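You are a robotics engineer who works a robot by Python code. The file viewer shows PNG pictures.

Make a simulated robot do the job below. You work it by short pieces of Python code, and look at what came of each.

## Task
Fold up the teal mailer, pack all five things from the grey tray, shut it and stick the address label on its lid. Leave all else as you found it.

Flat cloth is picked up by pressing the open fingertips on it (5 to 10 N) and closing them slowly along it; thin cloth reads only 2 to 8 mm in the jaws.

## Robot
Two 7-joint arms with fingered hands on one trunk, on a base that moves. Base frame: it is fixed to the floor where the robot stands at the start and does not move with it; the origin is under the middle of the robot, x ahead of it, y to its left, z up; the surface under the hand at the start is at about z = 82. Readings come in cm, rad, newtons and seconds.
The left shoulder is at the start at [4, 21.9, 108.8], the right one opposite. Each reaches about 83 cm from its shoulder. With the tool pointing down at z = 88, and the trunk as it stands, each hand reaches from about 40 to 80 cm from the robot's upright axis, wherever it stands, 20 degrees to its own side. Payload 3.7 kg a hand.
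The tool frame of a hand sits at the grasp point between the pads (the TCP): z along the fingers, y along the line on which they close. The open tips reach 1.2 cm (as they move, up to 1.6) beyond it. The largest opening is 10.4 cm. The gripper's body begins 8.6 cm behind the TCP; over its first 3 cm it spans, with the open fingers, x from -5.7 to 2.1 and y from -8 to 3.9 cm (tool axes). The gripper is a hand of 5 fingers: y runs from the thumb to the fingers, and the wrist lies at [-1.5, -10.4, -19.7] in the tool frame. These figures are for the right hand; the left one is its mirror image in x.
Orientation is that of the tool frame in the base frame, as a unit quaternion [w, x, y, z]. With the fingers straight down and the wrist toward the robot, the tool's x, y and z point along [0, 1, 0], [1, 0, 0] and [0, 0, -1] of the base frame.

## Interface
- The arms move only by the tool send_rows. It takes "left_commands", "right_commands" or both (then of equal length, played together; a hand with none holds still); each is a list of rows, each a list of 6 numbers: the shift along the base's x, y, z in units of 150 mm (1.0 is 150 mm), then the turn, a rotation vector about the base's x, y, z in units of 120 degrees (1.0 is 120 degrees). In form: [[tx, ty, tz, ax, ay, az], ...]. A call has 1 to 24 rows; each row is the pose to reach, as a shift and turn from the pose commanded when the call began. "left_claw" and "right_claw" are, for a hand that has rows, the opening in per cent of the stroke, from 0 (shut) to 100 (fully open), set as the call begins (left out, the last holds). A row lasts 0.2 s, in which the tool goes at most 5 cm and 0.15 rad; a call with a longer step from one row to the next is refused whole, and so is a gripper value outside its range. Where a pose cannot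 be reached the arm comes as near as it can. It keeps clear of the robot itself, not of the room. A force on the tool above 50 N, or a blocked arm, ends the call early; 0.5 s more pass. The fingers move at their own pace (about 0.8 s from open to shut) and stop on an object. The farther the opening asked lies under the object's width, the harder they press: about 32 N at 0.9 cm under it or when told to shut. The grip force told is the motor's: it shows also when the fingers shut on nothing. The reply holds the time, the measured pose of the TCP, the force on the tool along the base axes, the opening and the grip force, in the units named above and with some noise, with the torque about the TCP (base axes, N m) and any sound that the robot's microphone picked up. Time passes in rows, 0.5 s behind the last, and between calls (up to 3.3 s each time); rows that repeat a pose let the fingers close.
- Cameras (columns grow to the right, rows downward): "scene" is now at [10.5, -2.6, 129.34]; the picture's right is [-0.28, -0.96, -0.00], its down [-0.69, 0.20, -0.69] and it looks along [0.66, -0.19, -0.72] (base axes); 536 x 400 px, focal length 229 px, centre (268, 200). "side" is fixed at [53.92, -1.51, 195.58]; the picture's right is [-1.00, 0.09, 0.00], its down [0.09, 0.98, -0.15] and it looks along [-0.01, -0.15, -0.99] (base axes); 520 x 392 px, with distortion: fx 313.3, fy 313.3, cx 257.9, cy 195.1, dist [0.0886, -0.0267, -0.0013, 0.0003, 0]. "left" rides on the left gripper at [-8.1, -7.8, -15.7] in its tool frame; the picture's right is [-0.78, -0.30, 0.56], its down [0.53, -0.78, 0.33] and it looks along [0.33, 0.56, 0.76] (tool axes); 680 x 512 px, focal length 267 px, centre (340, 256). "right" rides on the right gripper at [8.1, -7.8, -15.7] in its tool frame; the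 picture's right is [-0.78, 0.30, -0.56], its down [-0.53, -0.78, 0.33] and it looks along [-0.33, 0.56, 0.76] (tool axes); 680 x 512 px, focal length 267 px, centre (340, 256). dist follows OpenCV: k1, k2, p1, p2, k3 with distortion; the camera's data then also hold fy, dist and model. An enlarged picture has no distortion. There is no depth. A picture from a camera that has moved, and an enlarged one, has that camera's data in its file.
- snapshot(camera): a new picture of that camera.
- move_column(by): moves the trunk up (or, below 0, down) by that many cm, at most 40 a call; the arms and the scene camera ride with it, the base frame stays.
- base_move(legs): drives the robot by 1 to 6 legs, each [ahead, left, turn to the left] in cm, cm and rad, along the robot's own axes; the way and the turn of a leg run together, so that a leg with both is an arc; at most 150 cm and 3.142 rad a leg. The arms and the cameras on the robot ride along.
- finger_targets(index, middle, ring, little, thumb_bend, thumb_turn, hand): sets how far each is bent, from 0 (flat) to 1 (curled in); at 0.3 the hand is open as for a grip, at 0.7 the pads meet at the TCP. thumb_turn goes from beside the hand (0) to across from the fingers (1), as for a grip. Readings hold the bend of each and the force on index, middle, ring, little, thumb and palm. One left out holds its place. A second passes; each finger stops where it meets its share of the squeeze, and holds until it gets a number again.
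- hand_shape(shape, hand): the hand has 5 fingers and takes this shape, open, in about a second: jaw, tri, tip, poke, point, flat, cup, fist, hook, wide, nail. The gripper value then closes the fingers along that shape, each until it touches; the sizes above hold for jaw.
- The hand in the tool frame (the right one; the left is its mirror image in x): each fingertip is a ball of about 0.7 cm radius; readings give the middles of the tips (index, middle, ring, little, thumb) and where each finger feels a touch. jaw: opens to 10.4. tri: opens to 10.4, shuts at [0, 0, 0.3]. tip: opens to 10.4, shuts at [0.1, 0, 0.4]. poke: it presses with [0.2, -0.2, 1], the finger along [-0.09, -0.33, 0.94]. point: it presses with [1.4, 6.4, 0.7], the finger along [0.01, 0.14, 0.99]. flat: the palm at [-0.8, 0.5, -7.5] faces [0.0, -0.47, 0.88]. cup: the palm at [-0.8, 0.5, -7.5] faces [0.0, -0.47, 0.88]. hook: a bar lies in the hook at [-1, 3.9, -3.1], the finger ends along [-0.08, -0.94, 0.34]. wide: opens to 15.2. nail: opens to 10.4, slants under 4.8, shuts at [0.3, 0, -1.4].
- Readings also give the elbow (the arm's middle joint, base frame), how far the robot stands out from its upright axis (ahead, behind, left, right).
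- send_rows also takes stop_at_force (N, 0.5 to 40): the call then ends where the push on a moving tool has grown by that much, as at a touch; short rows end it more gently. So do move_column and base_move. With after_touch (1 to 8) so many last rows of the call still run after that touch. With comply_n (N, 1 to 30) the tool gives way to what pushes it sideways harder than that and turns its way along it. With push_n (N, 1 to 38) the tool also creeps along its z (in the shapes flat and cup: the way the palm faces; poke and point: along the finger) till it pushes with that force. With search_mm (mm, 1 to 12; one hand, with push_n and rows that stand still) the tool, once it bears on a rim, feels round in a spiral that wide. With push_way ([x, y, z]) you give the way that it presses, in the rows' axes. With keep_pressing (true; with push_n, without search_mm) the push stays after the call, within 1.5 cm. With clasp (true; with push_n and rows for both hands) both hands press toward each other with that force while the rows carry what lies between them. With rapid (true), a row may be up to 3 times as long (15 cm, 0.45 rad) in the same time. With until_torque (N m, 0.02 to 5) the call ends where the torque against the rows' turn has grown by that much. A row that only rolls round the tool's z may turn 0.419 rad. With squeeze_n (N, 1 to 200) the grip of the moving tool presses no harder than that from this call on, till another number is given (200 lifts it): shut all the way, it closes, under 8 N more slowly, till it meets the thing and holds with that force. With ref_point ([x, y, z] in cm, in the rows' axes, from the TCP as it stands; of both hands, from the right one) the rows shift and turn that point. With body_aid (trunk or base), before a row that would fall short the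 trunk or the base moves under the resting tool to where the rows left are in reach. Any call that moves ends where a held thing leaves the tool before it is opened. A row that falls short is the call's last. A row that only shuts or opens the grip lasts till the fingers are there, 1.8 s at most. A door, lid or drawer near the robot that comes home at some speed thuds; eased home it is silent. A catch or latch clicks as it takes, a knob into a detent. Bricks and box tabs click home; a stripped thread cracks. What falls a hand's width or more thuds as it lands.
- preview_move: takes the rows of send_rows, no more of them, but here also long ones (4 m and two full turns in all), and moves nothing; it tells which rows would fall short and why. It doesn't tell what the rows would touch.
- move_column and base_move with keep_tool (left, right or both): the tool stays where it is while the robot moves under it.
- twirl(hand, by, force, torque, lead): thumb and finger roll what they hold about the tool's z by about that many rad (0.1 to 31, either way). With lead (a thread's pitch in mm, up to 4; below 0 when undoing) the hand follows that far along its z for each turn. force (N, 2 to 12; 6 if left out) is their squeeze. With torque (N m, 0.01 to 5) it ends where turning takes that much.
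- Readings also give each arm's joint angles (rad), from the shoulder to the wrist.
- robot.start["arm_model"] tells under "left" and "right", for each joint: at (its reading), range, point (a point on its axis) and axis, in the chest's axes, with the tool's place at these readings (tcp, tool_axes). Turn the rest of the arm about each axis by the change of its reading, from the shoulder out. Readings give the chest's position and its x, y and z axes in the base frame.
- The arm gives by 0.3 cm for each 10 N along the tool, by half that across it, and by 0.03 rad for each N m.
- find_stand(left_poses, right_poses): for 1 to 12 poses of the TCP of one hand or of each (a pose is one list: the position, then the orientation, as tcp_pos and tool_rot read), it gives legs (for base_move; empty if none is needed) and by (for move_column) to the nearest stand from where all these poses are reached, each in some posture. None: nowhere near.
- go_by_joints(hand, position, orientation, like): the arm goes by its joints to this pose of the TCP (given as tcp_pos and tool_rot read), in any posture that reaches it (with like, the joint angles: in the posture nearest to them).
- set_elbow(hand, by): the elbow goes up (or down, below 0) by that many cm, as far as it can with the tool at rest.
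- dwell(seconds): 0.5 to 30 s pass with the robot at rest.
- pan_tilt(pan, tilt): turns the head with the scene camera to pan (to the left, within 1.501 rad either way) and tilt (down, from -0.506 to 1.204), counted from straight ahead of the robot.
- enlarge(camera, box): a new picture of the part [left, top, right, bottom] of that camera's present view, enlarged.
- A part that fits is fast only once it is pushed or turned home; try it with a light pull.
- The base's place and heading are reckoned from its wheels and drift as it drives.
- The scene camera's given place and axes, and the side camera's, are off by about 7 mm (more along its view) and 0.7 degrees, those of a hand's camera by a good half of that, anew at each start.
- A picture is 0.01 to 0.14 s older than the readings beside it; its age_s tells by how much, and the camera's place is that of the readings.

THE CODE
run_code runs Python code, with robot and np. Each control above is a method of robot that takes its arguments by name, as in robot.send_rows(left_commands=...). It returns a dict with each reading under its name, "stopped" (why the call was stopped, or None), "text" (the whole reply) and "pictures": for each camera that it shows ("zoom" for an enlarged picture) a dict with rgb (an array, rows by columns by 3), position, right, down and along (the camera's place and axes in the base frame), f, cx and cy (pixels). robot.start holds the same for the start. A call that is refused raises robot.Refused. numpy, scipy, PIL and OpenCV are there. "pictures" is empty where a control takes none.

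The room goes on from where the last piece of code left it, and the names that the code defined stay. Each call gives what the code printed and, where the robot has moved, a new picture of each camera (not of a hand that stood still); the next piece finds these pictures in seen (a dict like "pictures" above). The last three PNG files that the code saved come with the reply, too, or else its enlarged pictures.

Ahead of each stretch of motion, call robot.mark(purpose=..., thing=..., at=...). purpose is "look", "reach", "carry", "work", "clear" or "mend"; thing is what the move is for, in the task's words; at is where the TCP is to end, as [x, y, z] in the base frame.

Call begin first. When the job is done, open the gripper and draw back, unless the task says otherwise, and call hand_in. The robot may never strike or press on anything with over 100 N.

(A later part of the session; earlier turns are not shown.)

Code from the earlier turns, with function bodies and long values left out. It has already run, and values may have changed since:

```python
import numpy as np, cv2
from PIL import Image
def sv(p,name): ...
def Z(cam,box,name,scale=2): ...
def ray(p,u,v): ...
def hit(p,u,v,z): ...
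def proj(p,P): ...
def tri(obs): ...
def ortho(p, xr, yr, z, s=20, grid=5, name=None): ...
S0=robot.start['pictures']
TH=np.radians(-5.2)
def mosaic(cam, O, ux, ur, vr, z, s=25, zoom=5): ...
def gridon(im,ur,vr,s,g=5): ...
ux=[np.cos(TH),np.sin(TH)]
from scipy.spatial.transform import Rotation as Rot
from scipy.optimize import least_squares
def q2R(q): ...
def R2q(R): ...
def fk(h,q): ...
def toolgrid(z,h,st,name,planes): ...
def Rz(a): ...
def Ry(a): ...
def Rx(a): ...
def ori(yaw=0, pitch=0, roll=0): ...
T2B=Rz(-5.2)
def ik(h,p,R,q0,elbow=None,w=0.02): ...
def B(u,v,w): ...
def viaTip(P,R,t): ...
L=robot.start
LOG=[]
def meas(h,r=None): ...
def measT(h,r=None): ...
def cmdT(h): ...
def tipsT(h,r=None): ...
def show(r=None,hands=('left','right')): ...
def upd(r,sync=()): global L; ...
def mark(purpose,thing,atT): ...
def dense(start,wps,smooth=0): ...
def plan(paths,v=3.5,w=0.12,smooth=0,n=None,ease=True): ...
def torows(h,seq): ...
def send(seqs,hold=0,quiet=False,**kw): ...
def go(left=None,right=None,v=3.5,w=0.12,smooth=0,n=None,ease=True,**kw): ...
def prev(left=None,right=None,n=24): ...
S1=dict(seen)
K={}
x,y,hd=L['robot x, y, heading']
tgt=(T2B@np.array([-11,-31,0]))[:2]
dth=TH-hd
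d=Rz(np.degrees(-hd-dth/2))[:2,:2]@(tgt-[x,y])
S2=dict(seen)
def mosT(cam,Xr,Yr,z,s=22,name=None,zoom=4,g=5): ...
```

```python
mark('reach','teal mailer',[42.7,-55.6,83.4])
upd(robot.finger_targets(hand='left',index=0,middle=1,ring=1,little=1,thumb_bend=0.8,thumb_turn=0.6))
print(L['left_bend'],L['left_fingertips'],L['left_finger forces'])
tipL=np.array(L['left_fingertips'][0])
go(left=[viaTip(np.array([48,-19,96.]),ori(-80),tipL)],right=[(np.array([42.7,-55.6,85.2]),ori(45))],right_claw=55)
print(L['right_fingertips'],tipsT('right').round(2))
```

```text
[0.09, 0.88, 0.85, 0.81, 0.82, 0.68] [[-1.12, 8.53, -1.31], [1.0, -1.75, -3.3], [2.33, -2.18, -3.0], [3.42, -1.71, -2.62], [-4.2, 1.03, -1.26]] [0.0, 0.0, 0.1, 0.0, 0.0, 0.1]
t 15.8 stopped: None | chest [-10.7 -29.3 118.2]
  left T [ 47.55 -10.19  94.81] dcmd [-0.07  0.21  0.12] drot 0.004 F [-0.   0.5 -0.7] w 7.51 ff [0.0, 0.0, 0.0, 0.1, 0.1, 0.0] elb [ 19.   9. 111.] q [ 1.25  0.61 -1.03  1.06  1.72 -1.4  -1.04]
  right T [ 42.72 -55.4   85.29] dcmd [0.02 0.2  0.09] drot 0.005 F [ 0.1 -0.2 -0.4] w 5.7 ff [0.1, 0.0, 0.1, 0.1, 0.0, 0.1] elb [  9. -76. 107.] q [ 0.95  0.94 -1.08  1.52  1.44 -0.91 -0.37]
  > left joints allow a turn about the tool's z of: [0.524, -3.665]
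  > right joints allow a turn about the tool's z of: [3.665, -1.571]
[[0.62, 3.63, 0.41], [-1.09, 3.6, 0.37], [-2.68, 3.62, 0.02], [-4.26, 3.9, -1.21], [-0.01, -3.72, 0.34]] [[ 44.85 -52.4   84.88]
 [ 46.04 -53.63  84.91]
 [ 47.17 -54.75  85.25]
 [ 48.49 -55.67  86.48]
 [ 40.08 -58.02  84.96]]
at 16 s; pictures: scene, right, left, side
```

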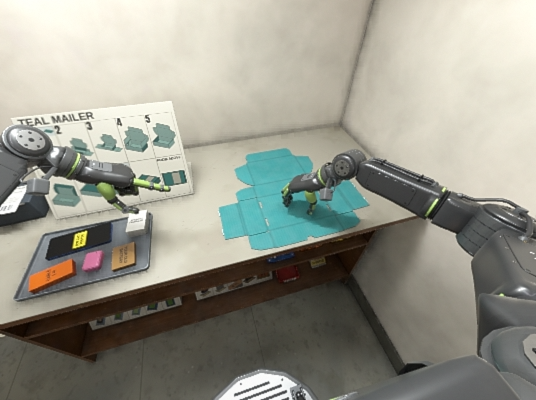

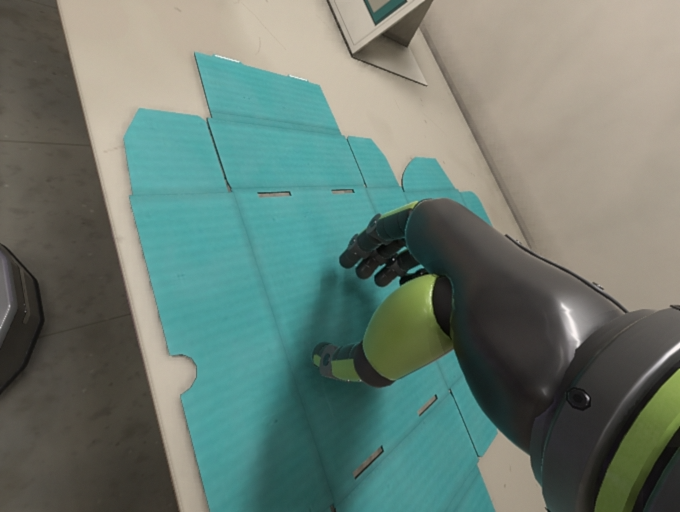

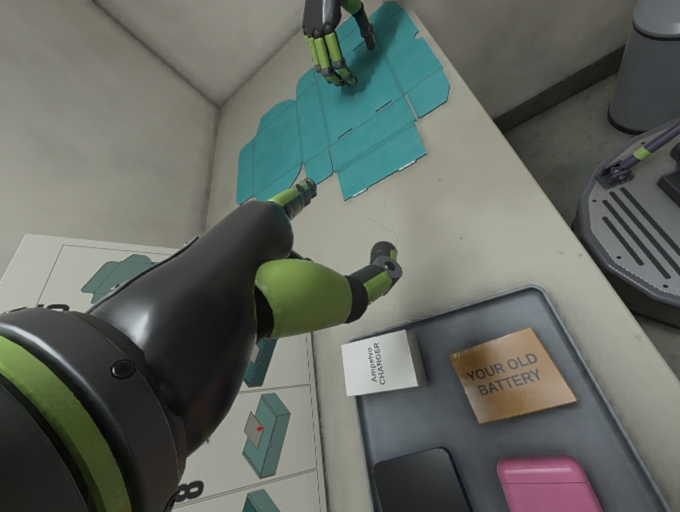

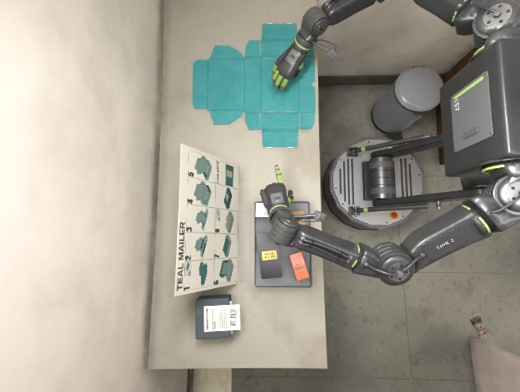

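```python
S3=dict(seen)
print(L['left_bend'],L['left_fingertips'],L['left_shape'])
zz=Z('scene',[60,140,200,245],'a.png')
mosT('right',(28,62),(-72,-28),82.2,24,'b.png',zoom=2)
mosT('left',(28,82),(-84,-26),82.2,18,'c.png',zoom=5)
```

```text
[0.0, 1.0, 1.0, 1.0, 0.87, 0.67] [[-1.22, 9.71, -2.52], [0.98, -0.7, -5.71], [2.51, -1.0, -6.29], [3.63, -0.79, -6.67], [-4.16, 1.26, -1.38]] fingers
at 16 s; pictures: a.png, b.png, c.png
```

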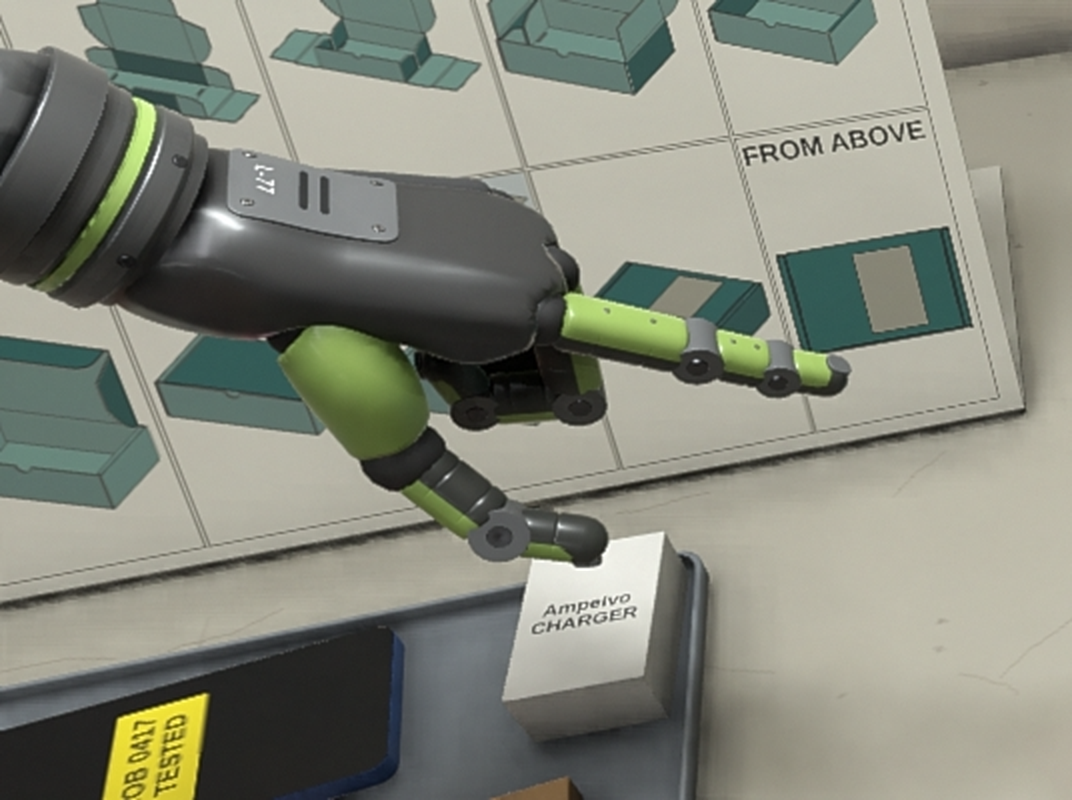

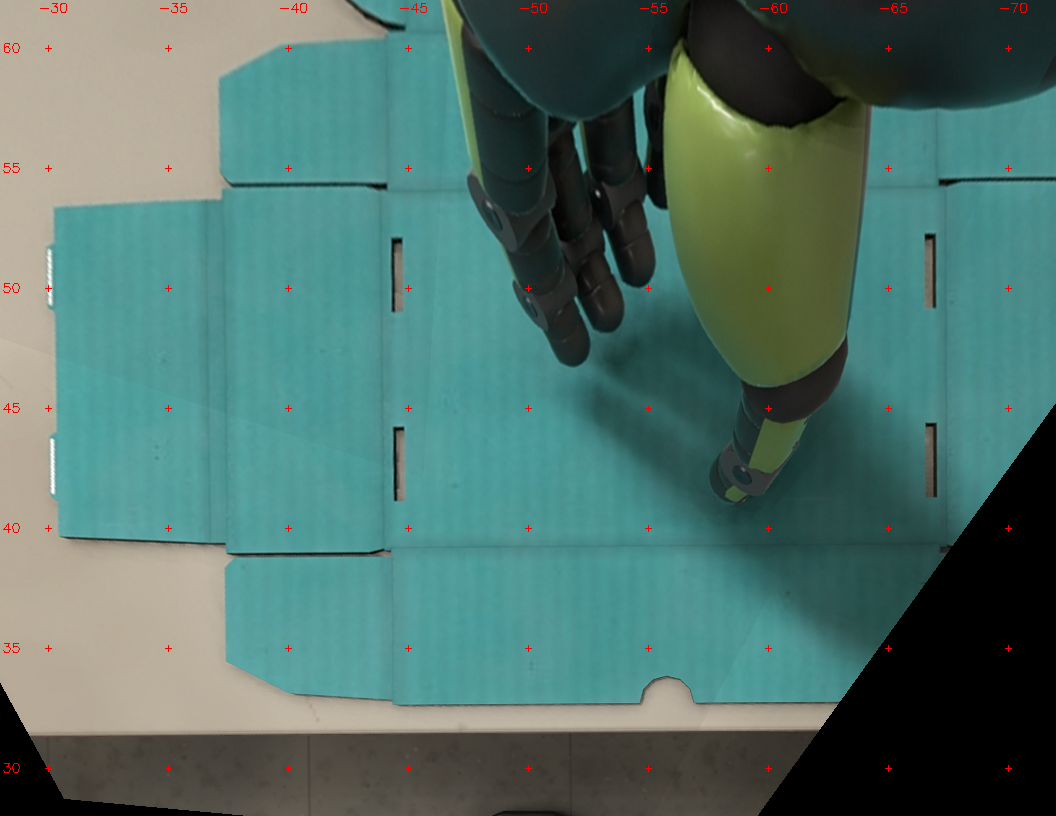

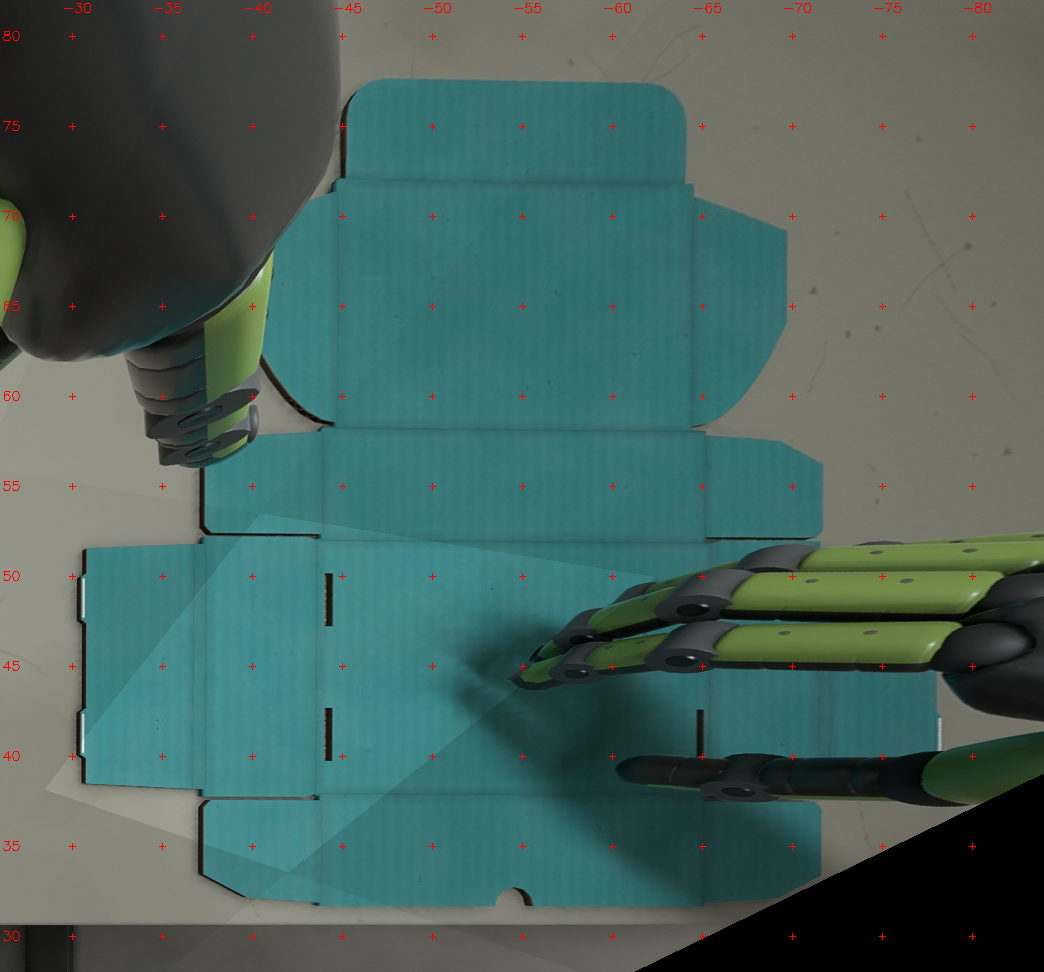

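```python
tipL=np.array(L['left_fingertips'][0]); tipR=tipL*[-1,1,1]
go(right=[(np.array([42.8,-55.6,82.6]),ori(45))],v=0.45,ease=False,stop_at_force=5)
print(L['right_fingertips'],tipsT('right').round(2))
```

```text
t 17.6 stopped: stopped in row 6 (right hand): the force on the tool changed by as much as was asked; the commanded pose now lies on the row's line, as far along as the tool got | chest [-10.8 -29.3 118.2]
  left T [ 47.58 -10.21  94.81] dcmd [-0.04  0.2   0.12] drot 0.004 F [ 0.1  0.2 -0.1] w 7.38 ff [0.0, 0.0, 0.0, 0.0, 0.0, 0.0] elb [ 19.   9. 111.] q [ 1.25  0.61 -1.03  1.06  1.72 -1.4  -1.04]
  right T [ 42.9  -55.41  83.48] dcmd [0. 0. 0.] drot 0.000 F [ 0.6 -0.2  0.6] w 5.71 ff [0.0, 0.9, 0.1, 0.0, 0.1, 0.1] elb [  9. -76. 106.] q [ 0.92  0.92 -1.08  1.49  1.44 -0.87 -0.4 ]
  > right_touch: [-, [-0.91, 3.5, 1.18], -, -, -]
  > right joints allow a turn about the tool's z of: [3.491, -1.571]
  > stopped in row 6 (right hand): the force on the tool changed by as much as was asked; the commanded pose now lies on the row's line, as far along as the tool got
[[0.62, 3.63, 0.41], [-1.11, 3.58, 0.33], [-2.68, 3.62, 0.02], [-4.26, 3.9, -1.21], [-0.01, -3.72, 0.34]] [[ 45.04 -52.41  83.09]
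 [ 46.22 -53.67  83.16]
 [ 47.36 -54.76  83.46]
 [ 48.67 -55.69  84.69]
 [ 40.27 -58.04  83.12]]
at 18 s; pictures: scene, right, side
```

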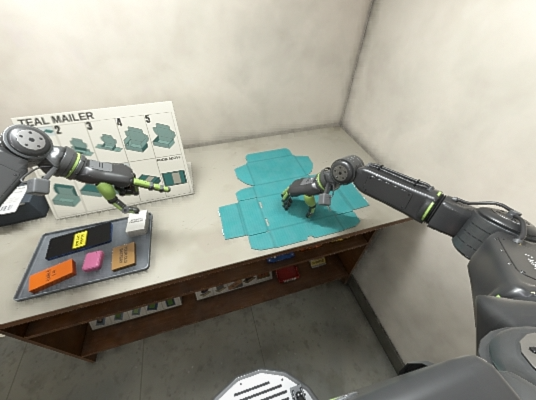

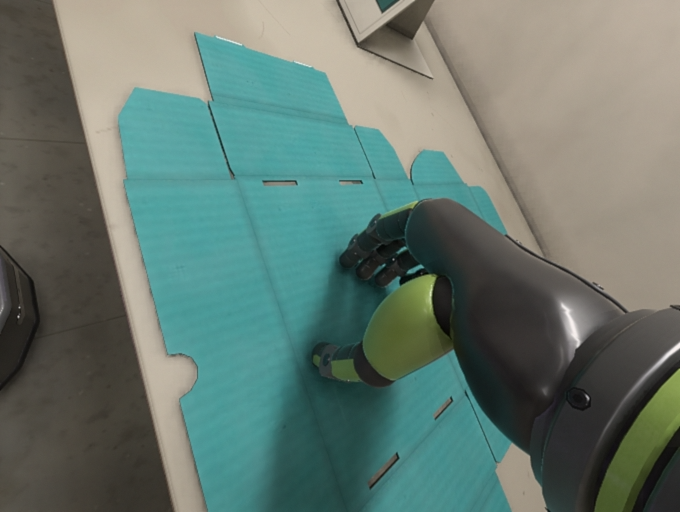

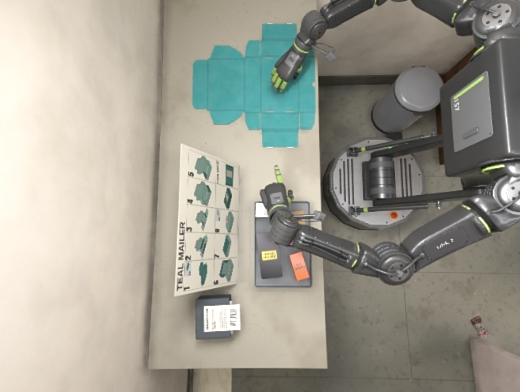

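```python
S4=dict(seen)
from scipy.ndimage import map_coordinates, gaussian_filter
half=[(-13.48,1.5),(-13.48,11.1),None,(-13.3,11.2),(-13.02,15.3),(-11.7,17.84),(-7.8,17.84),None,(-6.88,17.9),(-6.57,24.52),(-5.4,24.52),None,(-2.1,24.52),(2.1,24.52),None,(5.4,24.52),(6.57,24.52),(6.88,17.9),None,(7.8,17.84),(11.7,17.84),(13.02,15.3),None,(19.7,15.66),(24.92,15.66),(26.8,10.35),None,(27.7,9.8),(31.3,9.8),None,(33.2,7.5),(33.2,0)]
E=[]
for sg in (1,-1):
    for a,b in zip(half[:-1],half[1:]):
        if a is None or b is None: continue
        a=np.array([a[0],a[1]*sg]);b=np.array([b[0],b[1]*sg]); l=np.linalg.norm(b-a); t=(b-a)/l; n=np.array([-t[1],t[0]])*sg
        for s in np.arange(0.5,l-0.4,0.6): E.append(np.r_[a+t*s,t,n])
E=np.array(E)
def corr(p,c):
    Rm=np.array([p['right'],p['down'],p['along']]).T
    U,_,Vt=np.linalg.svd(Rm); Rm=U@Vt
    R2=Rm@Rot.from_rotvec(c[3:]).as_matrix(); q=dict(p); q['position']=p['position']+Rm@c[:3]
    q['right'],q['down'],q['along']=R2.T; return q
views=[(c,S[c],e) for S,e,cs in ((S0,0,('scene','right','side')),(S1,0,('scene','right')),(S2,1,('scene','right','left')),(S3,1,('right','left')),(S4,1,('right',))) for c in cs for S,e in [(S,e)]]
cams=['scene','side','left','right']
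def blankpts(x,e,Q):
    X,Y,a=x[24+3*e:27+3*e]; sc=x[30]
    P=np.c_[Q*sc,np.zeros(len(Q))]@Rz(np.degrees(a)).T+[X,Y,x[31]]
    return P@T2B.T
x=np.zeros(32); x[24:30]=[45.5,-56.3,0,45.9,-55.6,0]; x[30]=1; x[31]=82.3
teal=[]
for c,p,e in views:
    im=p['rgb'].astype(float); teal.append(gaussian_filter((im[...,1]+im[...,2])/2-im[...,0],0.6))
def find(x,rng):
    obs=[]
    for (c,p,e),T in zip(views,teal):
        q=corr(p,x[6*cams.index(c):][:6]); P=blankpts(x,e,E[:,:2])
        a=proj(q,P); t=proj(q,blankpts(x,e,E[:,:2]+0.2*E[:,2:4]))-a; o=proj(q,blankpts(x,e,E[:,:2]+0.2*E[:,4:6]))-a
        t/=np.linalg.norm(t,axis=1)[:,None]; n=np.c_[-t[:,1],t[:,0]]; n*=np.sign((n*o).sum(1))[:,None]
        s=np.arange(-rng-2,rng+2.01,0.25); G=a[:,None]+s[None,:,None]*n[:,None]
        H,W=T.shape; ins=((G[...,0]>1)&(G[...,0]<W-2)&(G[...,1]>1)&(G[...,1]<H-2)).all(1)&(((P-q['position'])@q['along'])>5)
        V=map_coordinates(T,[G[...,1]-0.5,G[...,0]-0.5],order=1); g=V[:,:-4]-V[:,4:]; k=g.argmax(1); ss=s[2:-2]
        br=map_coordinates(p['rgb'][...,0].astype(float),[G[:,-1,1],G[:,-1,0]],order=1)
        ok=ins&(g.max(1)>18)&(k>2)&(k<len(ss)-3)&(V[:,0]>35)&(V[:,-1]<10)&(br>85)
        idx=np.where(ok)[0]; pos=[]
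        for i in idx:
            w=np.clip(g[i,k[i]-3:k[i]+4]-0.6*g[i,k[i]],0,None); pos.append(a[i]+n[i]*(w@ss[k[i]-3:k[i]+4])/w.sum())
        obs.append((idx,np.array(pos).reshape(-1,2),n[idx]))
    return obs
sig=np.r_[[.5,.5,.8,.01,.01,.01]*2,[.3,.3,.4,.006,.006,.006]*2]
for rng in (12,8,5,3,2):
    obs=find(x,rng)
    def res(x):
        r=[]
        for (c,p,e),(idx,pos,n) in zip(views,obs):
            q=corr(p,x[6*cams.index(c):][:6]); r.append(((proj(q,blankpts(x,e,E[idx,:2]))-pos)*n).sum(1)/1.5)
        return np.r_[np.concatenate(r),x[:24]/sig,(x[30]-1)/0.01,(x[31]-82.3)/0.08]
    sol=least_squares(res,x,loss='soft_l1',x_scale=np.r_[sig,[.5,.5,.01]*2,.01,.1]); x=sol.x
    print(rng,[len(o[0]) for o in obs],np.median(np.abs(sol.fun[:-26]))*1.5)
print(x[:24].reshape(4,6).round(4),x[24:].round(4))
```

```text
12 [135, 84, 170, 128, 50, 125, 78, 94, 98, 115, 100] 0.17843836422476356
8 [142, 92, 176, 141, 54, 132, 116, 102, 108, 122, 111] 0.17835835297830477
5 [169, 98, 181, 152, 54, 142, 116, 103, 109, 124, 113] 0.1783996180481822
3 [189, 101, 182, 176, 55, 149, 116, 103, 110, 125, 113] 0.17780107930134417
2 [192, 105, 182, 175, 55, 184, 117, 103, 112, 126, 114] 0.17413903439256395
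[[ 0.1361 -0.1652 -0.068  -0.0014  0.0015 -0.0128]
 [ 0.0457  0.0253  0.1415 -0.0008 -0.0006 -0.007 ]
 [-0.4677  0.099   0.1733  0.0029 -0.0067 -0.0077]
 [-0.3956  0.0049  0.3443 -0.0039 -0.0047  0.0009]] [ 4.56697e+01 -5.61535e+01  5.50000e-03  4.59135e+01 -5.55881e+01
  6.60000e-03  9.94800e-01  8.23102e+01]
at 18 s; pictures: none, as the robot has not moved
```

```python
CAL={c:x[6*i:6*i+6].copy() for i,c in enumerate(cams)}
SIDE_SHIFT=np.array([0.244,0.565,0])
def cal(p,c):
    q=corr(p,CAL[c])
    for k in ('position','right','down','along'): q[k]=T2B.T@q[k]   # into the table frame
    if c=='side': q['position']=q['position']+SIDE_SHIFT
    return q
def snap(c): return cal(robot.snapshot(camera=c)['pictures'][c],c)
def zoom(c,box): return cal(robot.enlarge(camera=c,box=[int(round(b)) for b in box])['pictures']['zoom'],c)
def zoomat(c,P,rad):
    p=snap(c); uv=proj(p,np.array(P,float)); d=(np.array(P)-p['position'])@p['along']; r=p['f']*rad/d
    H,W=p['rgb'].shape[:2]; rx=min(r*W/H,W/2); ry=min(r,H/2)
    cx=np.clip(uv[0],rx,W-rx); cy=np.clip(uv[1],ry,H-ry)
    return zoom(c,[cx-rx,cy-ry,cx+rx,cy+ry])
def view(c,P,rad,name,lines=(),pts=(),sc=2):
    z=zoomat(c,P,rad); im=cv2.resize(z['rgb'],None,fx=sc,fy=sc,interpolation=cv2.INTER_CUBIC)
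    for ln in lines:
        uv=proj(z,np.array(ln,float))*sc
        cv2.polylines(im,[np.round(uv*8).astype(np.int32)],False,(255,0,0),1,cv2.LINE_AA,3)
    for P in pts:
        uv=proj(z,np.array(P,float))*sc; cv2.drawMarker(im,tuple(int(a) for a in uv),(255,255,0),cv2.MARKER_CROSS,9,1)
    Image.fromarray(im).save(name); z=dict(z)
    for k in ('f','cx','cy'): z[k]=z[k]*sc
    if 'fy' in z: z['fy']*=sc
    z['rgb']=im; return z
def top(c,Xr,Yr,z,name,s=24,g=5):
    zp=zoomat(c,[np.mean(Xr),np.mean(Yr),z],0.62*max(Xr[1]-Xr[0],Yr[1]-Yr[0]))
    return ortho(zp,Xr,Yr,z,s,g,name)
mark('work','teal mailer',[31.4,-40.8,83.3])
p,R=cmdT('right')
go(right=[(p+[-11.5,14.6,0],Rz(-0.3)@R)],v=2.2,push_n=8,keep_pressing=True)
print(tipsT('right').round(2))
top('side',(18,72),(-70,-10),82.3,'a.png',18)
```

```text
t 20.1 stopped: None | chest [-10.9 -29.4 118.2]
  left T [ 47.54 -10.17  94.83] dcmd [-0.08  0.23  0.14] drot 0.004 F [-0.3 -0.1  0.4] w 7.38 ff [0.0, 0.0, 0.0, 0.0, 0.0, 0.0] elb [ 19.   9. 111.] q [ 1.25  0.61 -1.03  1.06  1.72 -1.4  -1.04]
  right T [ 31.37 -41.03  83.37] dcmd [0. 0. 0.] drot 0.000 F [-0.5 -3.8  7.8] w 5.49 ff [6.8, 1.4, 0.1, 0.0, 0.0, 0.0] elb [  8. -74. 103.] q [ 0.78  0.85 -1.14  2.04  0.84 -0.99  0.34]
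  > right_touch: [[0.92, 3.61, 1.24], [-0.71, 3.32, 1.29], -, -, -]
  > right joints allow a turn about the tool's z of: [1.396, -3.316]
[[ 33.39 -38.31  83.02]
 [ 34.64 -39.4   83.06]
 [ 35.83 -40.4   83.38]
 [ 37.13 -41.48  84.66]
 [ 28.75 -43.53  82.99]]
at 20 s; pictures: scene, right, side, a.png
```

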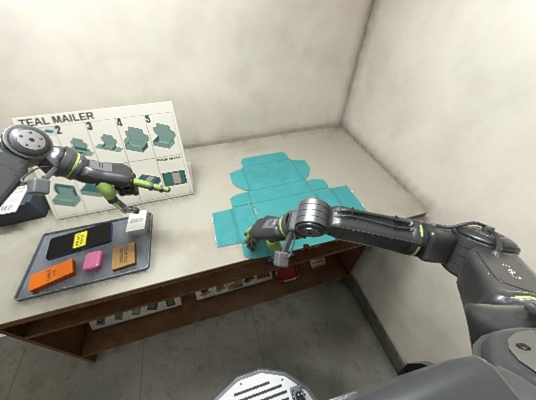

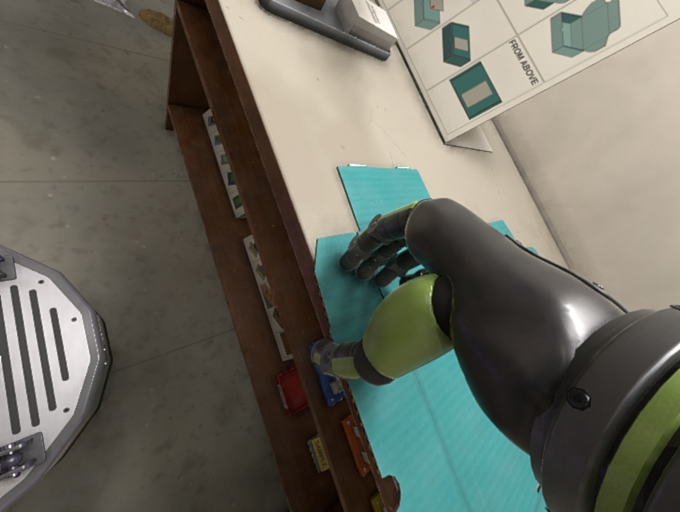

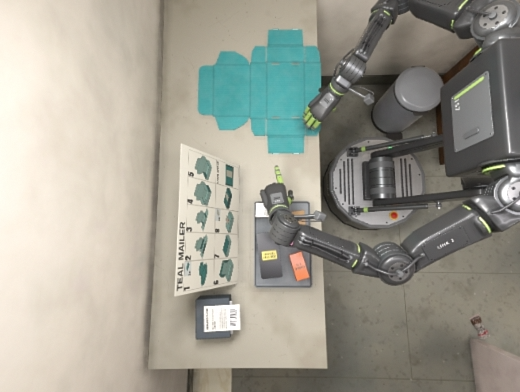

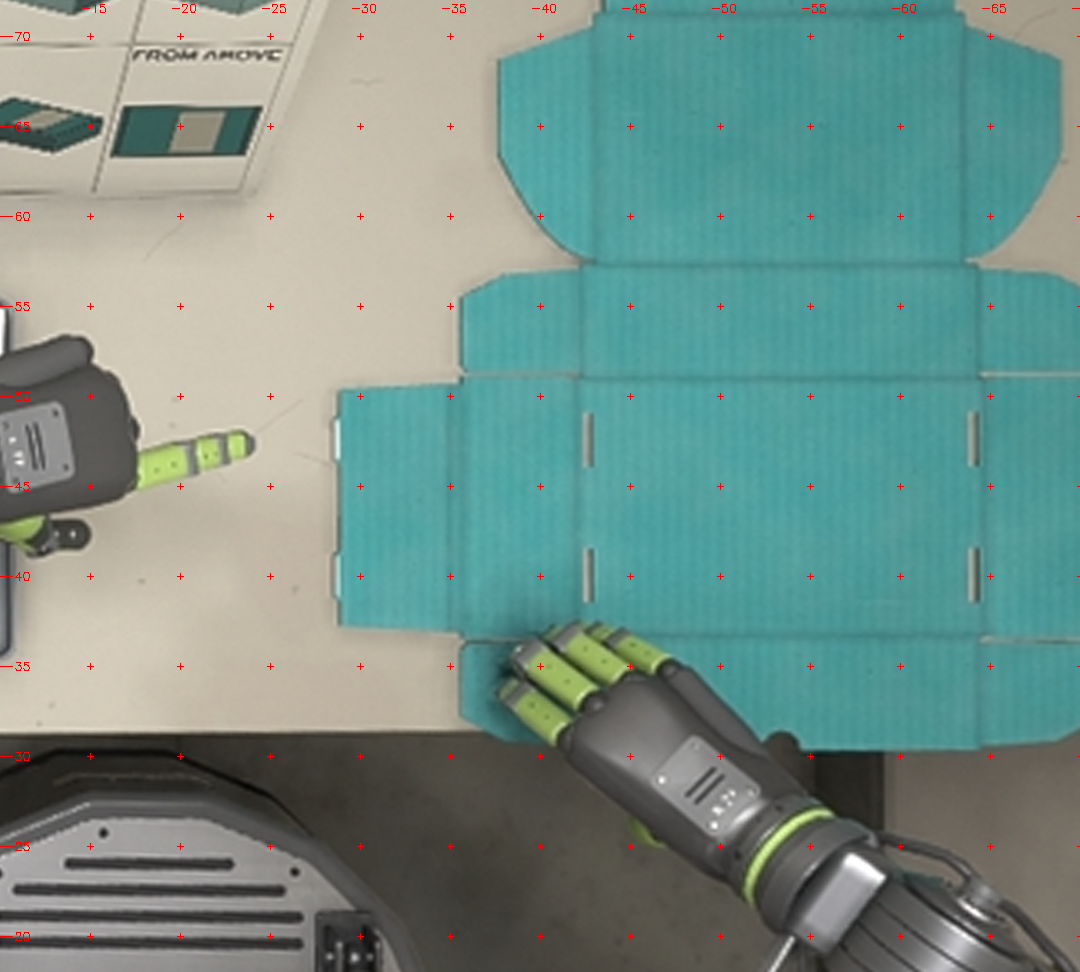

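```python
mark('mend','teal mailer',[41.15,-53.4,83.4])
p,R=cmdT('right')
go(right=[(p+[0.3,-0.4,2.0],R),(np.array([40.3,-52.4,85.4]),ori(58)),(np.array([41.15,-53.4,83.6]),ori(60))],smooth=1.0,v=3,right_claw=100)
p,R=cmdT('right')
send({'right':[(p,R)]*3},push_n=7,keep_pressing=True)
print(L['right_fingertips'],tipsT('right').round(2))
```

```text
t 22.0 stopped: None | chest [-10.8 -29.4 118.2]
  left T [ 47.52 -10.16  94.84] dcmd [-0.11  0.25  0.15] drot 0.004 F [ 0.1 -0.3  0.4] w 7.42 ff [0.1, 0.0, 0.0, 0.0, 0.1, 0.0] elb [ 19.   9. 111.] q [ 1.25  0.61 -1.03  1.06  1.72 -1.4  -1.04]
  right T [ 41.   -53.3   83.52] dcmd [-0.15  0.1  -0.08] drot 0.006 F [-0.6 -0.6  2.6] w 9.57 ff [0.0, 2.8, 0.0, 0.0, 0.0, 0.0] elb [ 10. -75. 106.] q [ 0.92  0.88 -1.06  1.46  1.57 -0.99 -0.7 ]
  > right_touch: [-, [-0.87, 6.15, 1.24], -, -, -]
  > right joints allow a turn about the tool's z of: [3.491, -2.094]
t 23.2 stopped: None | chest [-10.9 -29.4 118.2]
  left T [ 47.53 -10.17  94.83] dcmd [-0.09  0.23  0.14] drot 0.004 F [ 0.4  0.2 -0.8] w 7.42 ff [0.0, 0.1, 0.0, 0.0, 0.0, 0.0] elb [ 19.   9. 111.] q [ 1.25  0.61 -1.03  1.06  1.72 -1.4  -1.04]
  right T [ 41.18 -53.27  83.46] dcmd [0. 0. 0.] drot 0.000 F [-2.9 -0.3  7.6] w 9.52 ff [0.1, 7.3, 0.1, 0.0, 0.0, 0.0] elb [ 10. -75. 106.] q [ 0.91  0.88 -1.05  1.45  1.58 -0.98 -0.72]
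  > right_touch: [-, [-0.92, 6.16, 1.16], -, -, -]
  > right joints allow a turn about the tool's z of: [3.491, -2.094]
[[0.58, 5.99, 0.2], [-0.96, 5.9, 0.31], [-2.73, 5.97, 0.04], [-4.29, 5.69, -1.86], [0.02, -6.03, 0.11]] [[ 43.64 -47.78  83.29]
 [ 44.94 -48.62  83.18]
 [ 46.51 -49.44  83.45]
 [ 47.72 -50.46  85.35]
 [ 38.17 -58.49  83.32]]
at 23 s; pictures: scene, right, side
```

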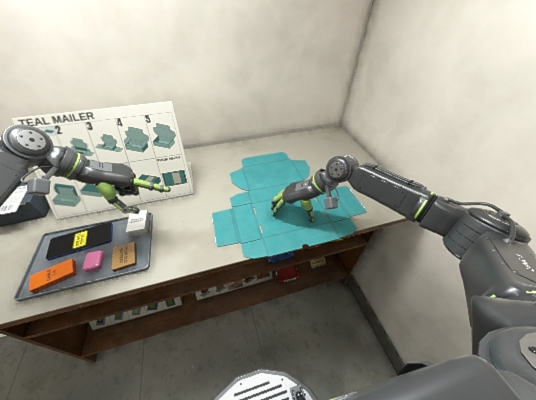

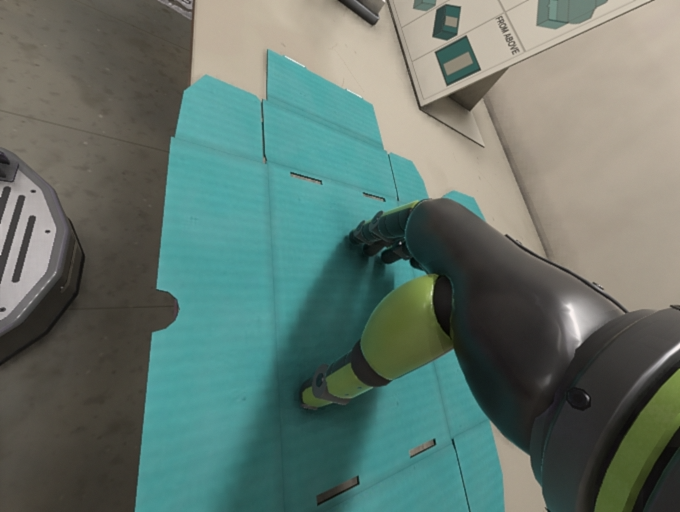

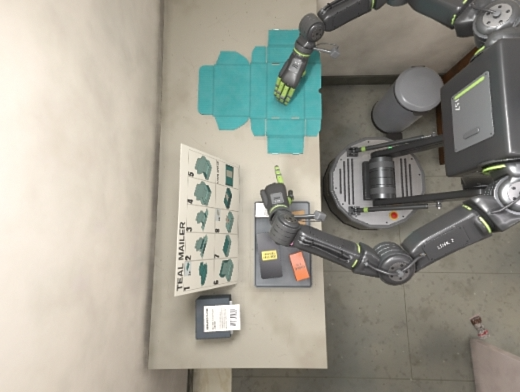

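```python
upd(robot.hand_shape(shape='wide',hand='right'),sync=('right',)); show(hands=('right',))
print(L['right_fingertips'],L['right_bend'])
```

```text
t 26.3 stopped: None | chest [-10.8 -29.3 118.3]
  right T [ 41.14 -53.26  83.04] dcmd [0. 0. 0.] drot 0.000 F [0.1 0.8 0.3] w 14.86 ff [0.0, 0.0, 0.0, 0.1, 0.1, 0.0] elb [ 10. -74. 106.] q [ 0.91  0.88 -1.06  1.46  1.57 -0.98 -0.71]
[[0.55, 8.17, -1.27], [-1.15, 8.06, -1.15], [-2.82, 7.94, -1.33], [-4.45, 7.46, -3.49], [-0.07, -8.26, -1.22]] [0.15, 0.17, 0.16, 0.03, 0.0, 1.0]
at 26 s; pictures: scene, right, side
```

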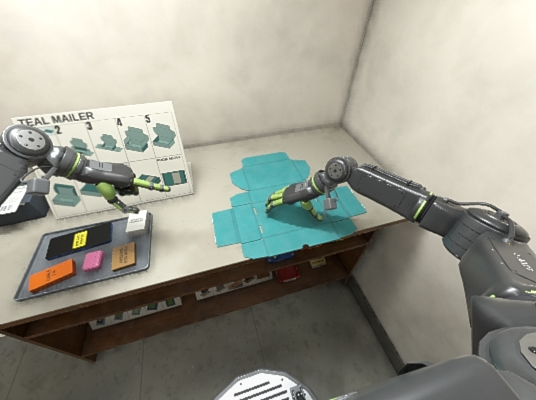

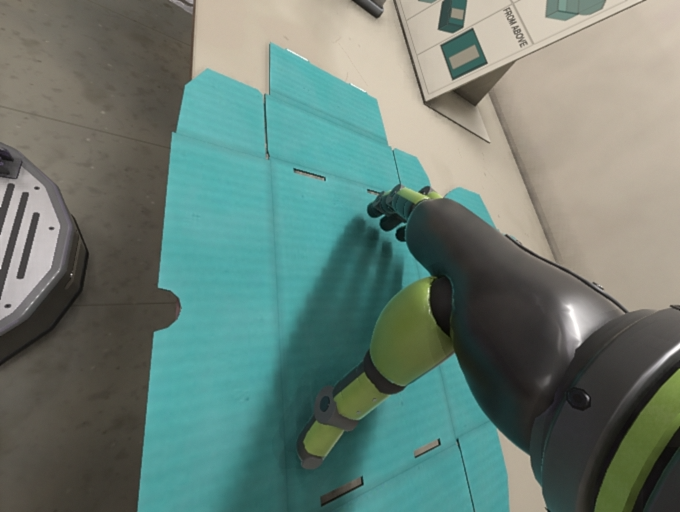

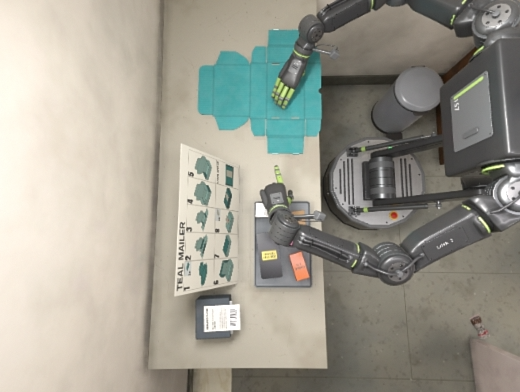

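```python
def extents():
    im=ortho(zoom('side',[170,0,360,180]),(15,86),(-88,-14),82.3,10,0).astype(int)
    m=((im[...,1]+im[...,2])/2-im[...,0]>45)&(im[...,2]>90)
    m=cv2.morphologyEx(m.astype(np.uint8),cv2.MORPH_OPEN,np.ones((5,5),np.uint8))
    n,lab,stt,_=cv2.connectedComponentsWithStats(m); m=lab==(1+stt[1:,4].argmax())
    r,c=np.nonzero(m); return 86-r.min()/10-33.03, -14-c.min()/10-24.4
e0=extents(); print(e0)
mark('work','teal mailer',[31.6,-42,81.8])
go(right=[(np.array([41.05,-54.4,82.0]),ori(70))],v=1.0,w=0.08)
p,R=cmdT('right'); D=np.array([-9.45,12.4,0])
send({'right':[(p,R)]*2+[(p+D*f,R) for f in (0.06,0.15,0.27)]},push_n=7,keep_pressing=True)
e1=extents(); print(e1)
```

```text
(np.float64(43.769999999999996), np.float64(-53.099999999999994))
t 27.4 stopped: None | chest [-10.8 -29.3 118.3]
  left T [ 47.58 -10.2   94.81] dcmd [-0.04  0.21  0.12] drot 0.004 F [-0.2 -0.3 -0.1] w 7.47 ff [0.0, 0.0, 0.0, 0.1, 0.0, 0.0] elb [ 19.   9. 111.] q [ 1.25  0.61 -1.03  1.06  1.72 -1.4  -1.04]
  right T [ 41.   -54.35  82.01] dcmd [-0.05  0.05  0.01] drot 0.007 F [-0.6 -0.2  0.9] w 15.14 ff [0.1, 0.0, 0.0, 0.1, 0.0, 0.1] elb [ 11. -74. 105.] q [ 0.91  0.84 -1.03  1.34  1.68 -1.08 -0.99]
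  > right joints allow a turn about the tool's z of: [3.84, -1.92]
t 28.9 stopped: None | chest [-10.9 -29.4 118.2]
  left T [ 47.56 -10.19  94.82] dcmd [-0.06  0.21  0.13] drot 0.004 F [-0.7  0.4  0.6] w 7.52 ff [0.0, 0.0, 0.0, 0.0, 0.0, 0.1] elb [ 19.   9. 111.] q [ 1.25  0.61 -1.03  1.06  1.72 -1.4  -1.04]
  right T [ 38.72 -51.06  81.39] dcmd [0. 0. 0.] drot 0.000 F [ 0.6 -3.   7. ] w 15.2 ff [0.1, 4.6, 0.0, 0.0, 2.1, 0.0] elb [ 10. -74. 105.] q [ 0.86  0.86 -1.05  1.49  1.61 -1.   -0.86]
  > right_touch: [-, [-0.82, 8.8, -0.75], -, -, [0.0, -8.36, -0.92]]
  > right joints allow a turn about the tool's z of: [3.491, -2.269]
(np.float64(43.769999999999996), np.float64(-53.099999999999994))
at 29 s; pictures: scene, right, side, 126_zoom.png, 129_zoom.png
```

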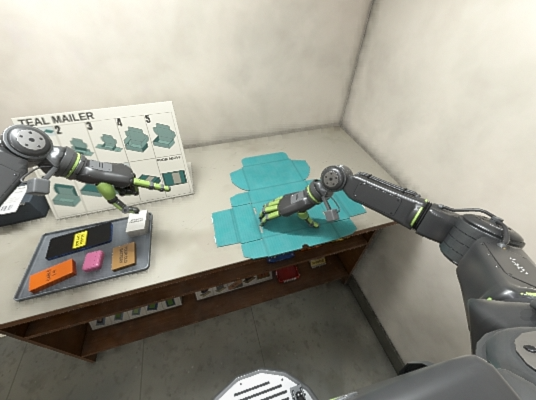

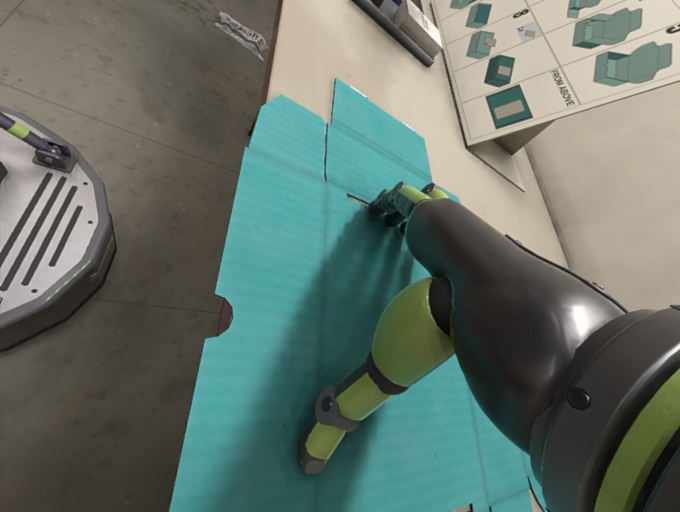

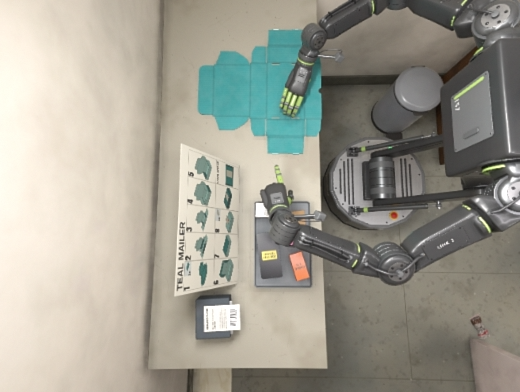

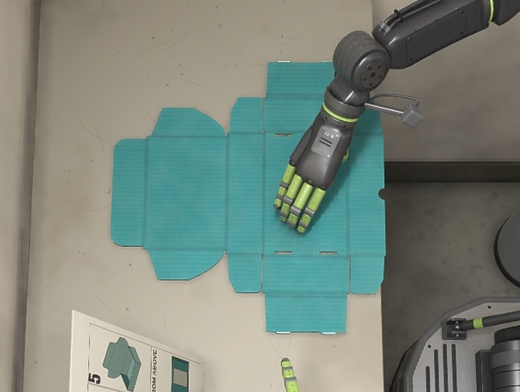

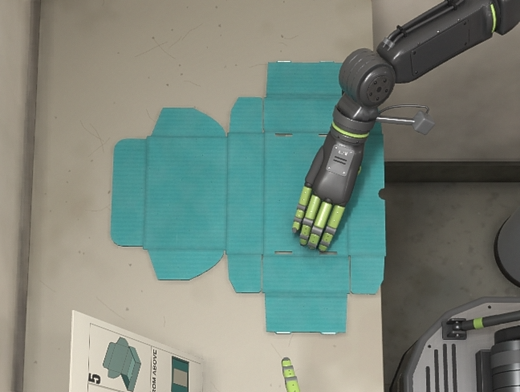

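```python
# hand joints from the earlier zoom (left hand, pointing shape)
r3=[l for l in LOG if l['time_s']>15][0]
pz=cal(zz,'scene'); p,R=measT('left',r3)
def ontool(pz,u,v,p,R,ax,val):
    d=R.T@ray(pz,u,v); o=R.T@(pz['position']-p); return (o+d*(val-o[ax])/d[ax]).round(1)
for n,u,v,xx in [('MCP',555,315,-1.2),('PIP',700,352,-1.2),('DIP',778,370,-1.2),('tip',830,375,-1.22),('midPIP',585,400,0.8),('midDIP',475,405,0.8),('thIP',505,525,-4),('thtip',585,535,-4.16),('thMCP',403,458,-3),('thbase',320,350,-1.5)]:
    print(n,ontool(pz,u/2,v/2,p,R,0,xx))
top('side',(26,40),(-66,-30),82.2,'a.png',34,2)
top('scene',(26,40),(-66,-30),82.2,'b.png',34,2)
top('right',(26,40),(-66,-30),82.2,'c.png',34,2)
```

```text
MCP [-1.2  2.9 -8. ]
PIP [-1.2  6.1 -5.1]
DIP [-1.2  8.1 -3.5]
tip [-1.2  9.5 -2.7]
midPIP [ 0.8  2.  -2.9]
midDIP [ 0.8 -0.9 -4. ]
thIP [-4.  -0.7 -2.9]
thtip [-4.2  1.1 -1.7]
thMCP [-3.  -2.4 -5.7]
thbase [-1.5 -3.  -9.2]
at 29 s; pictures: a.png, b.png, c.png
```

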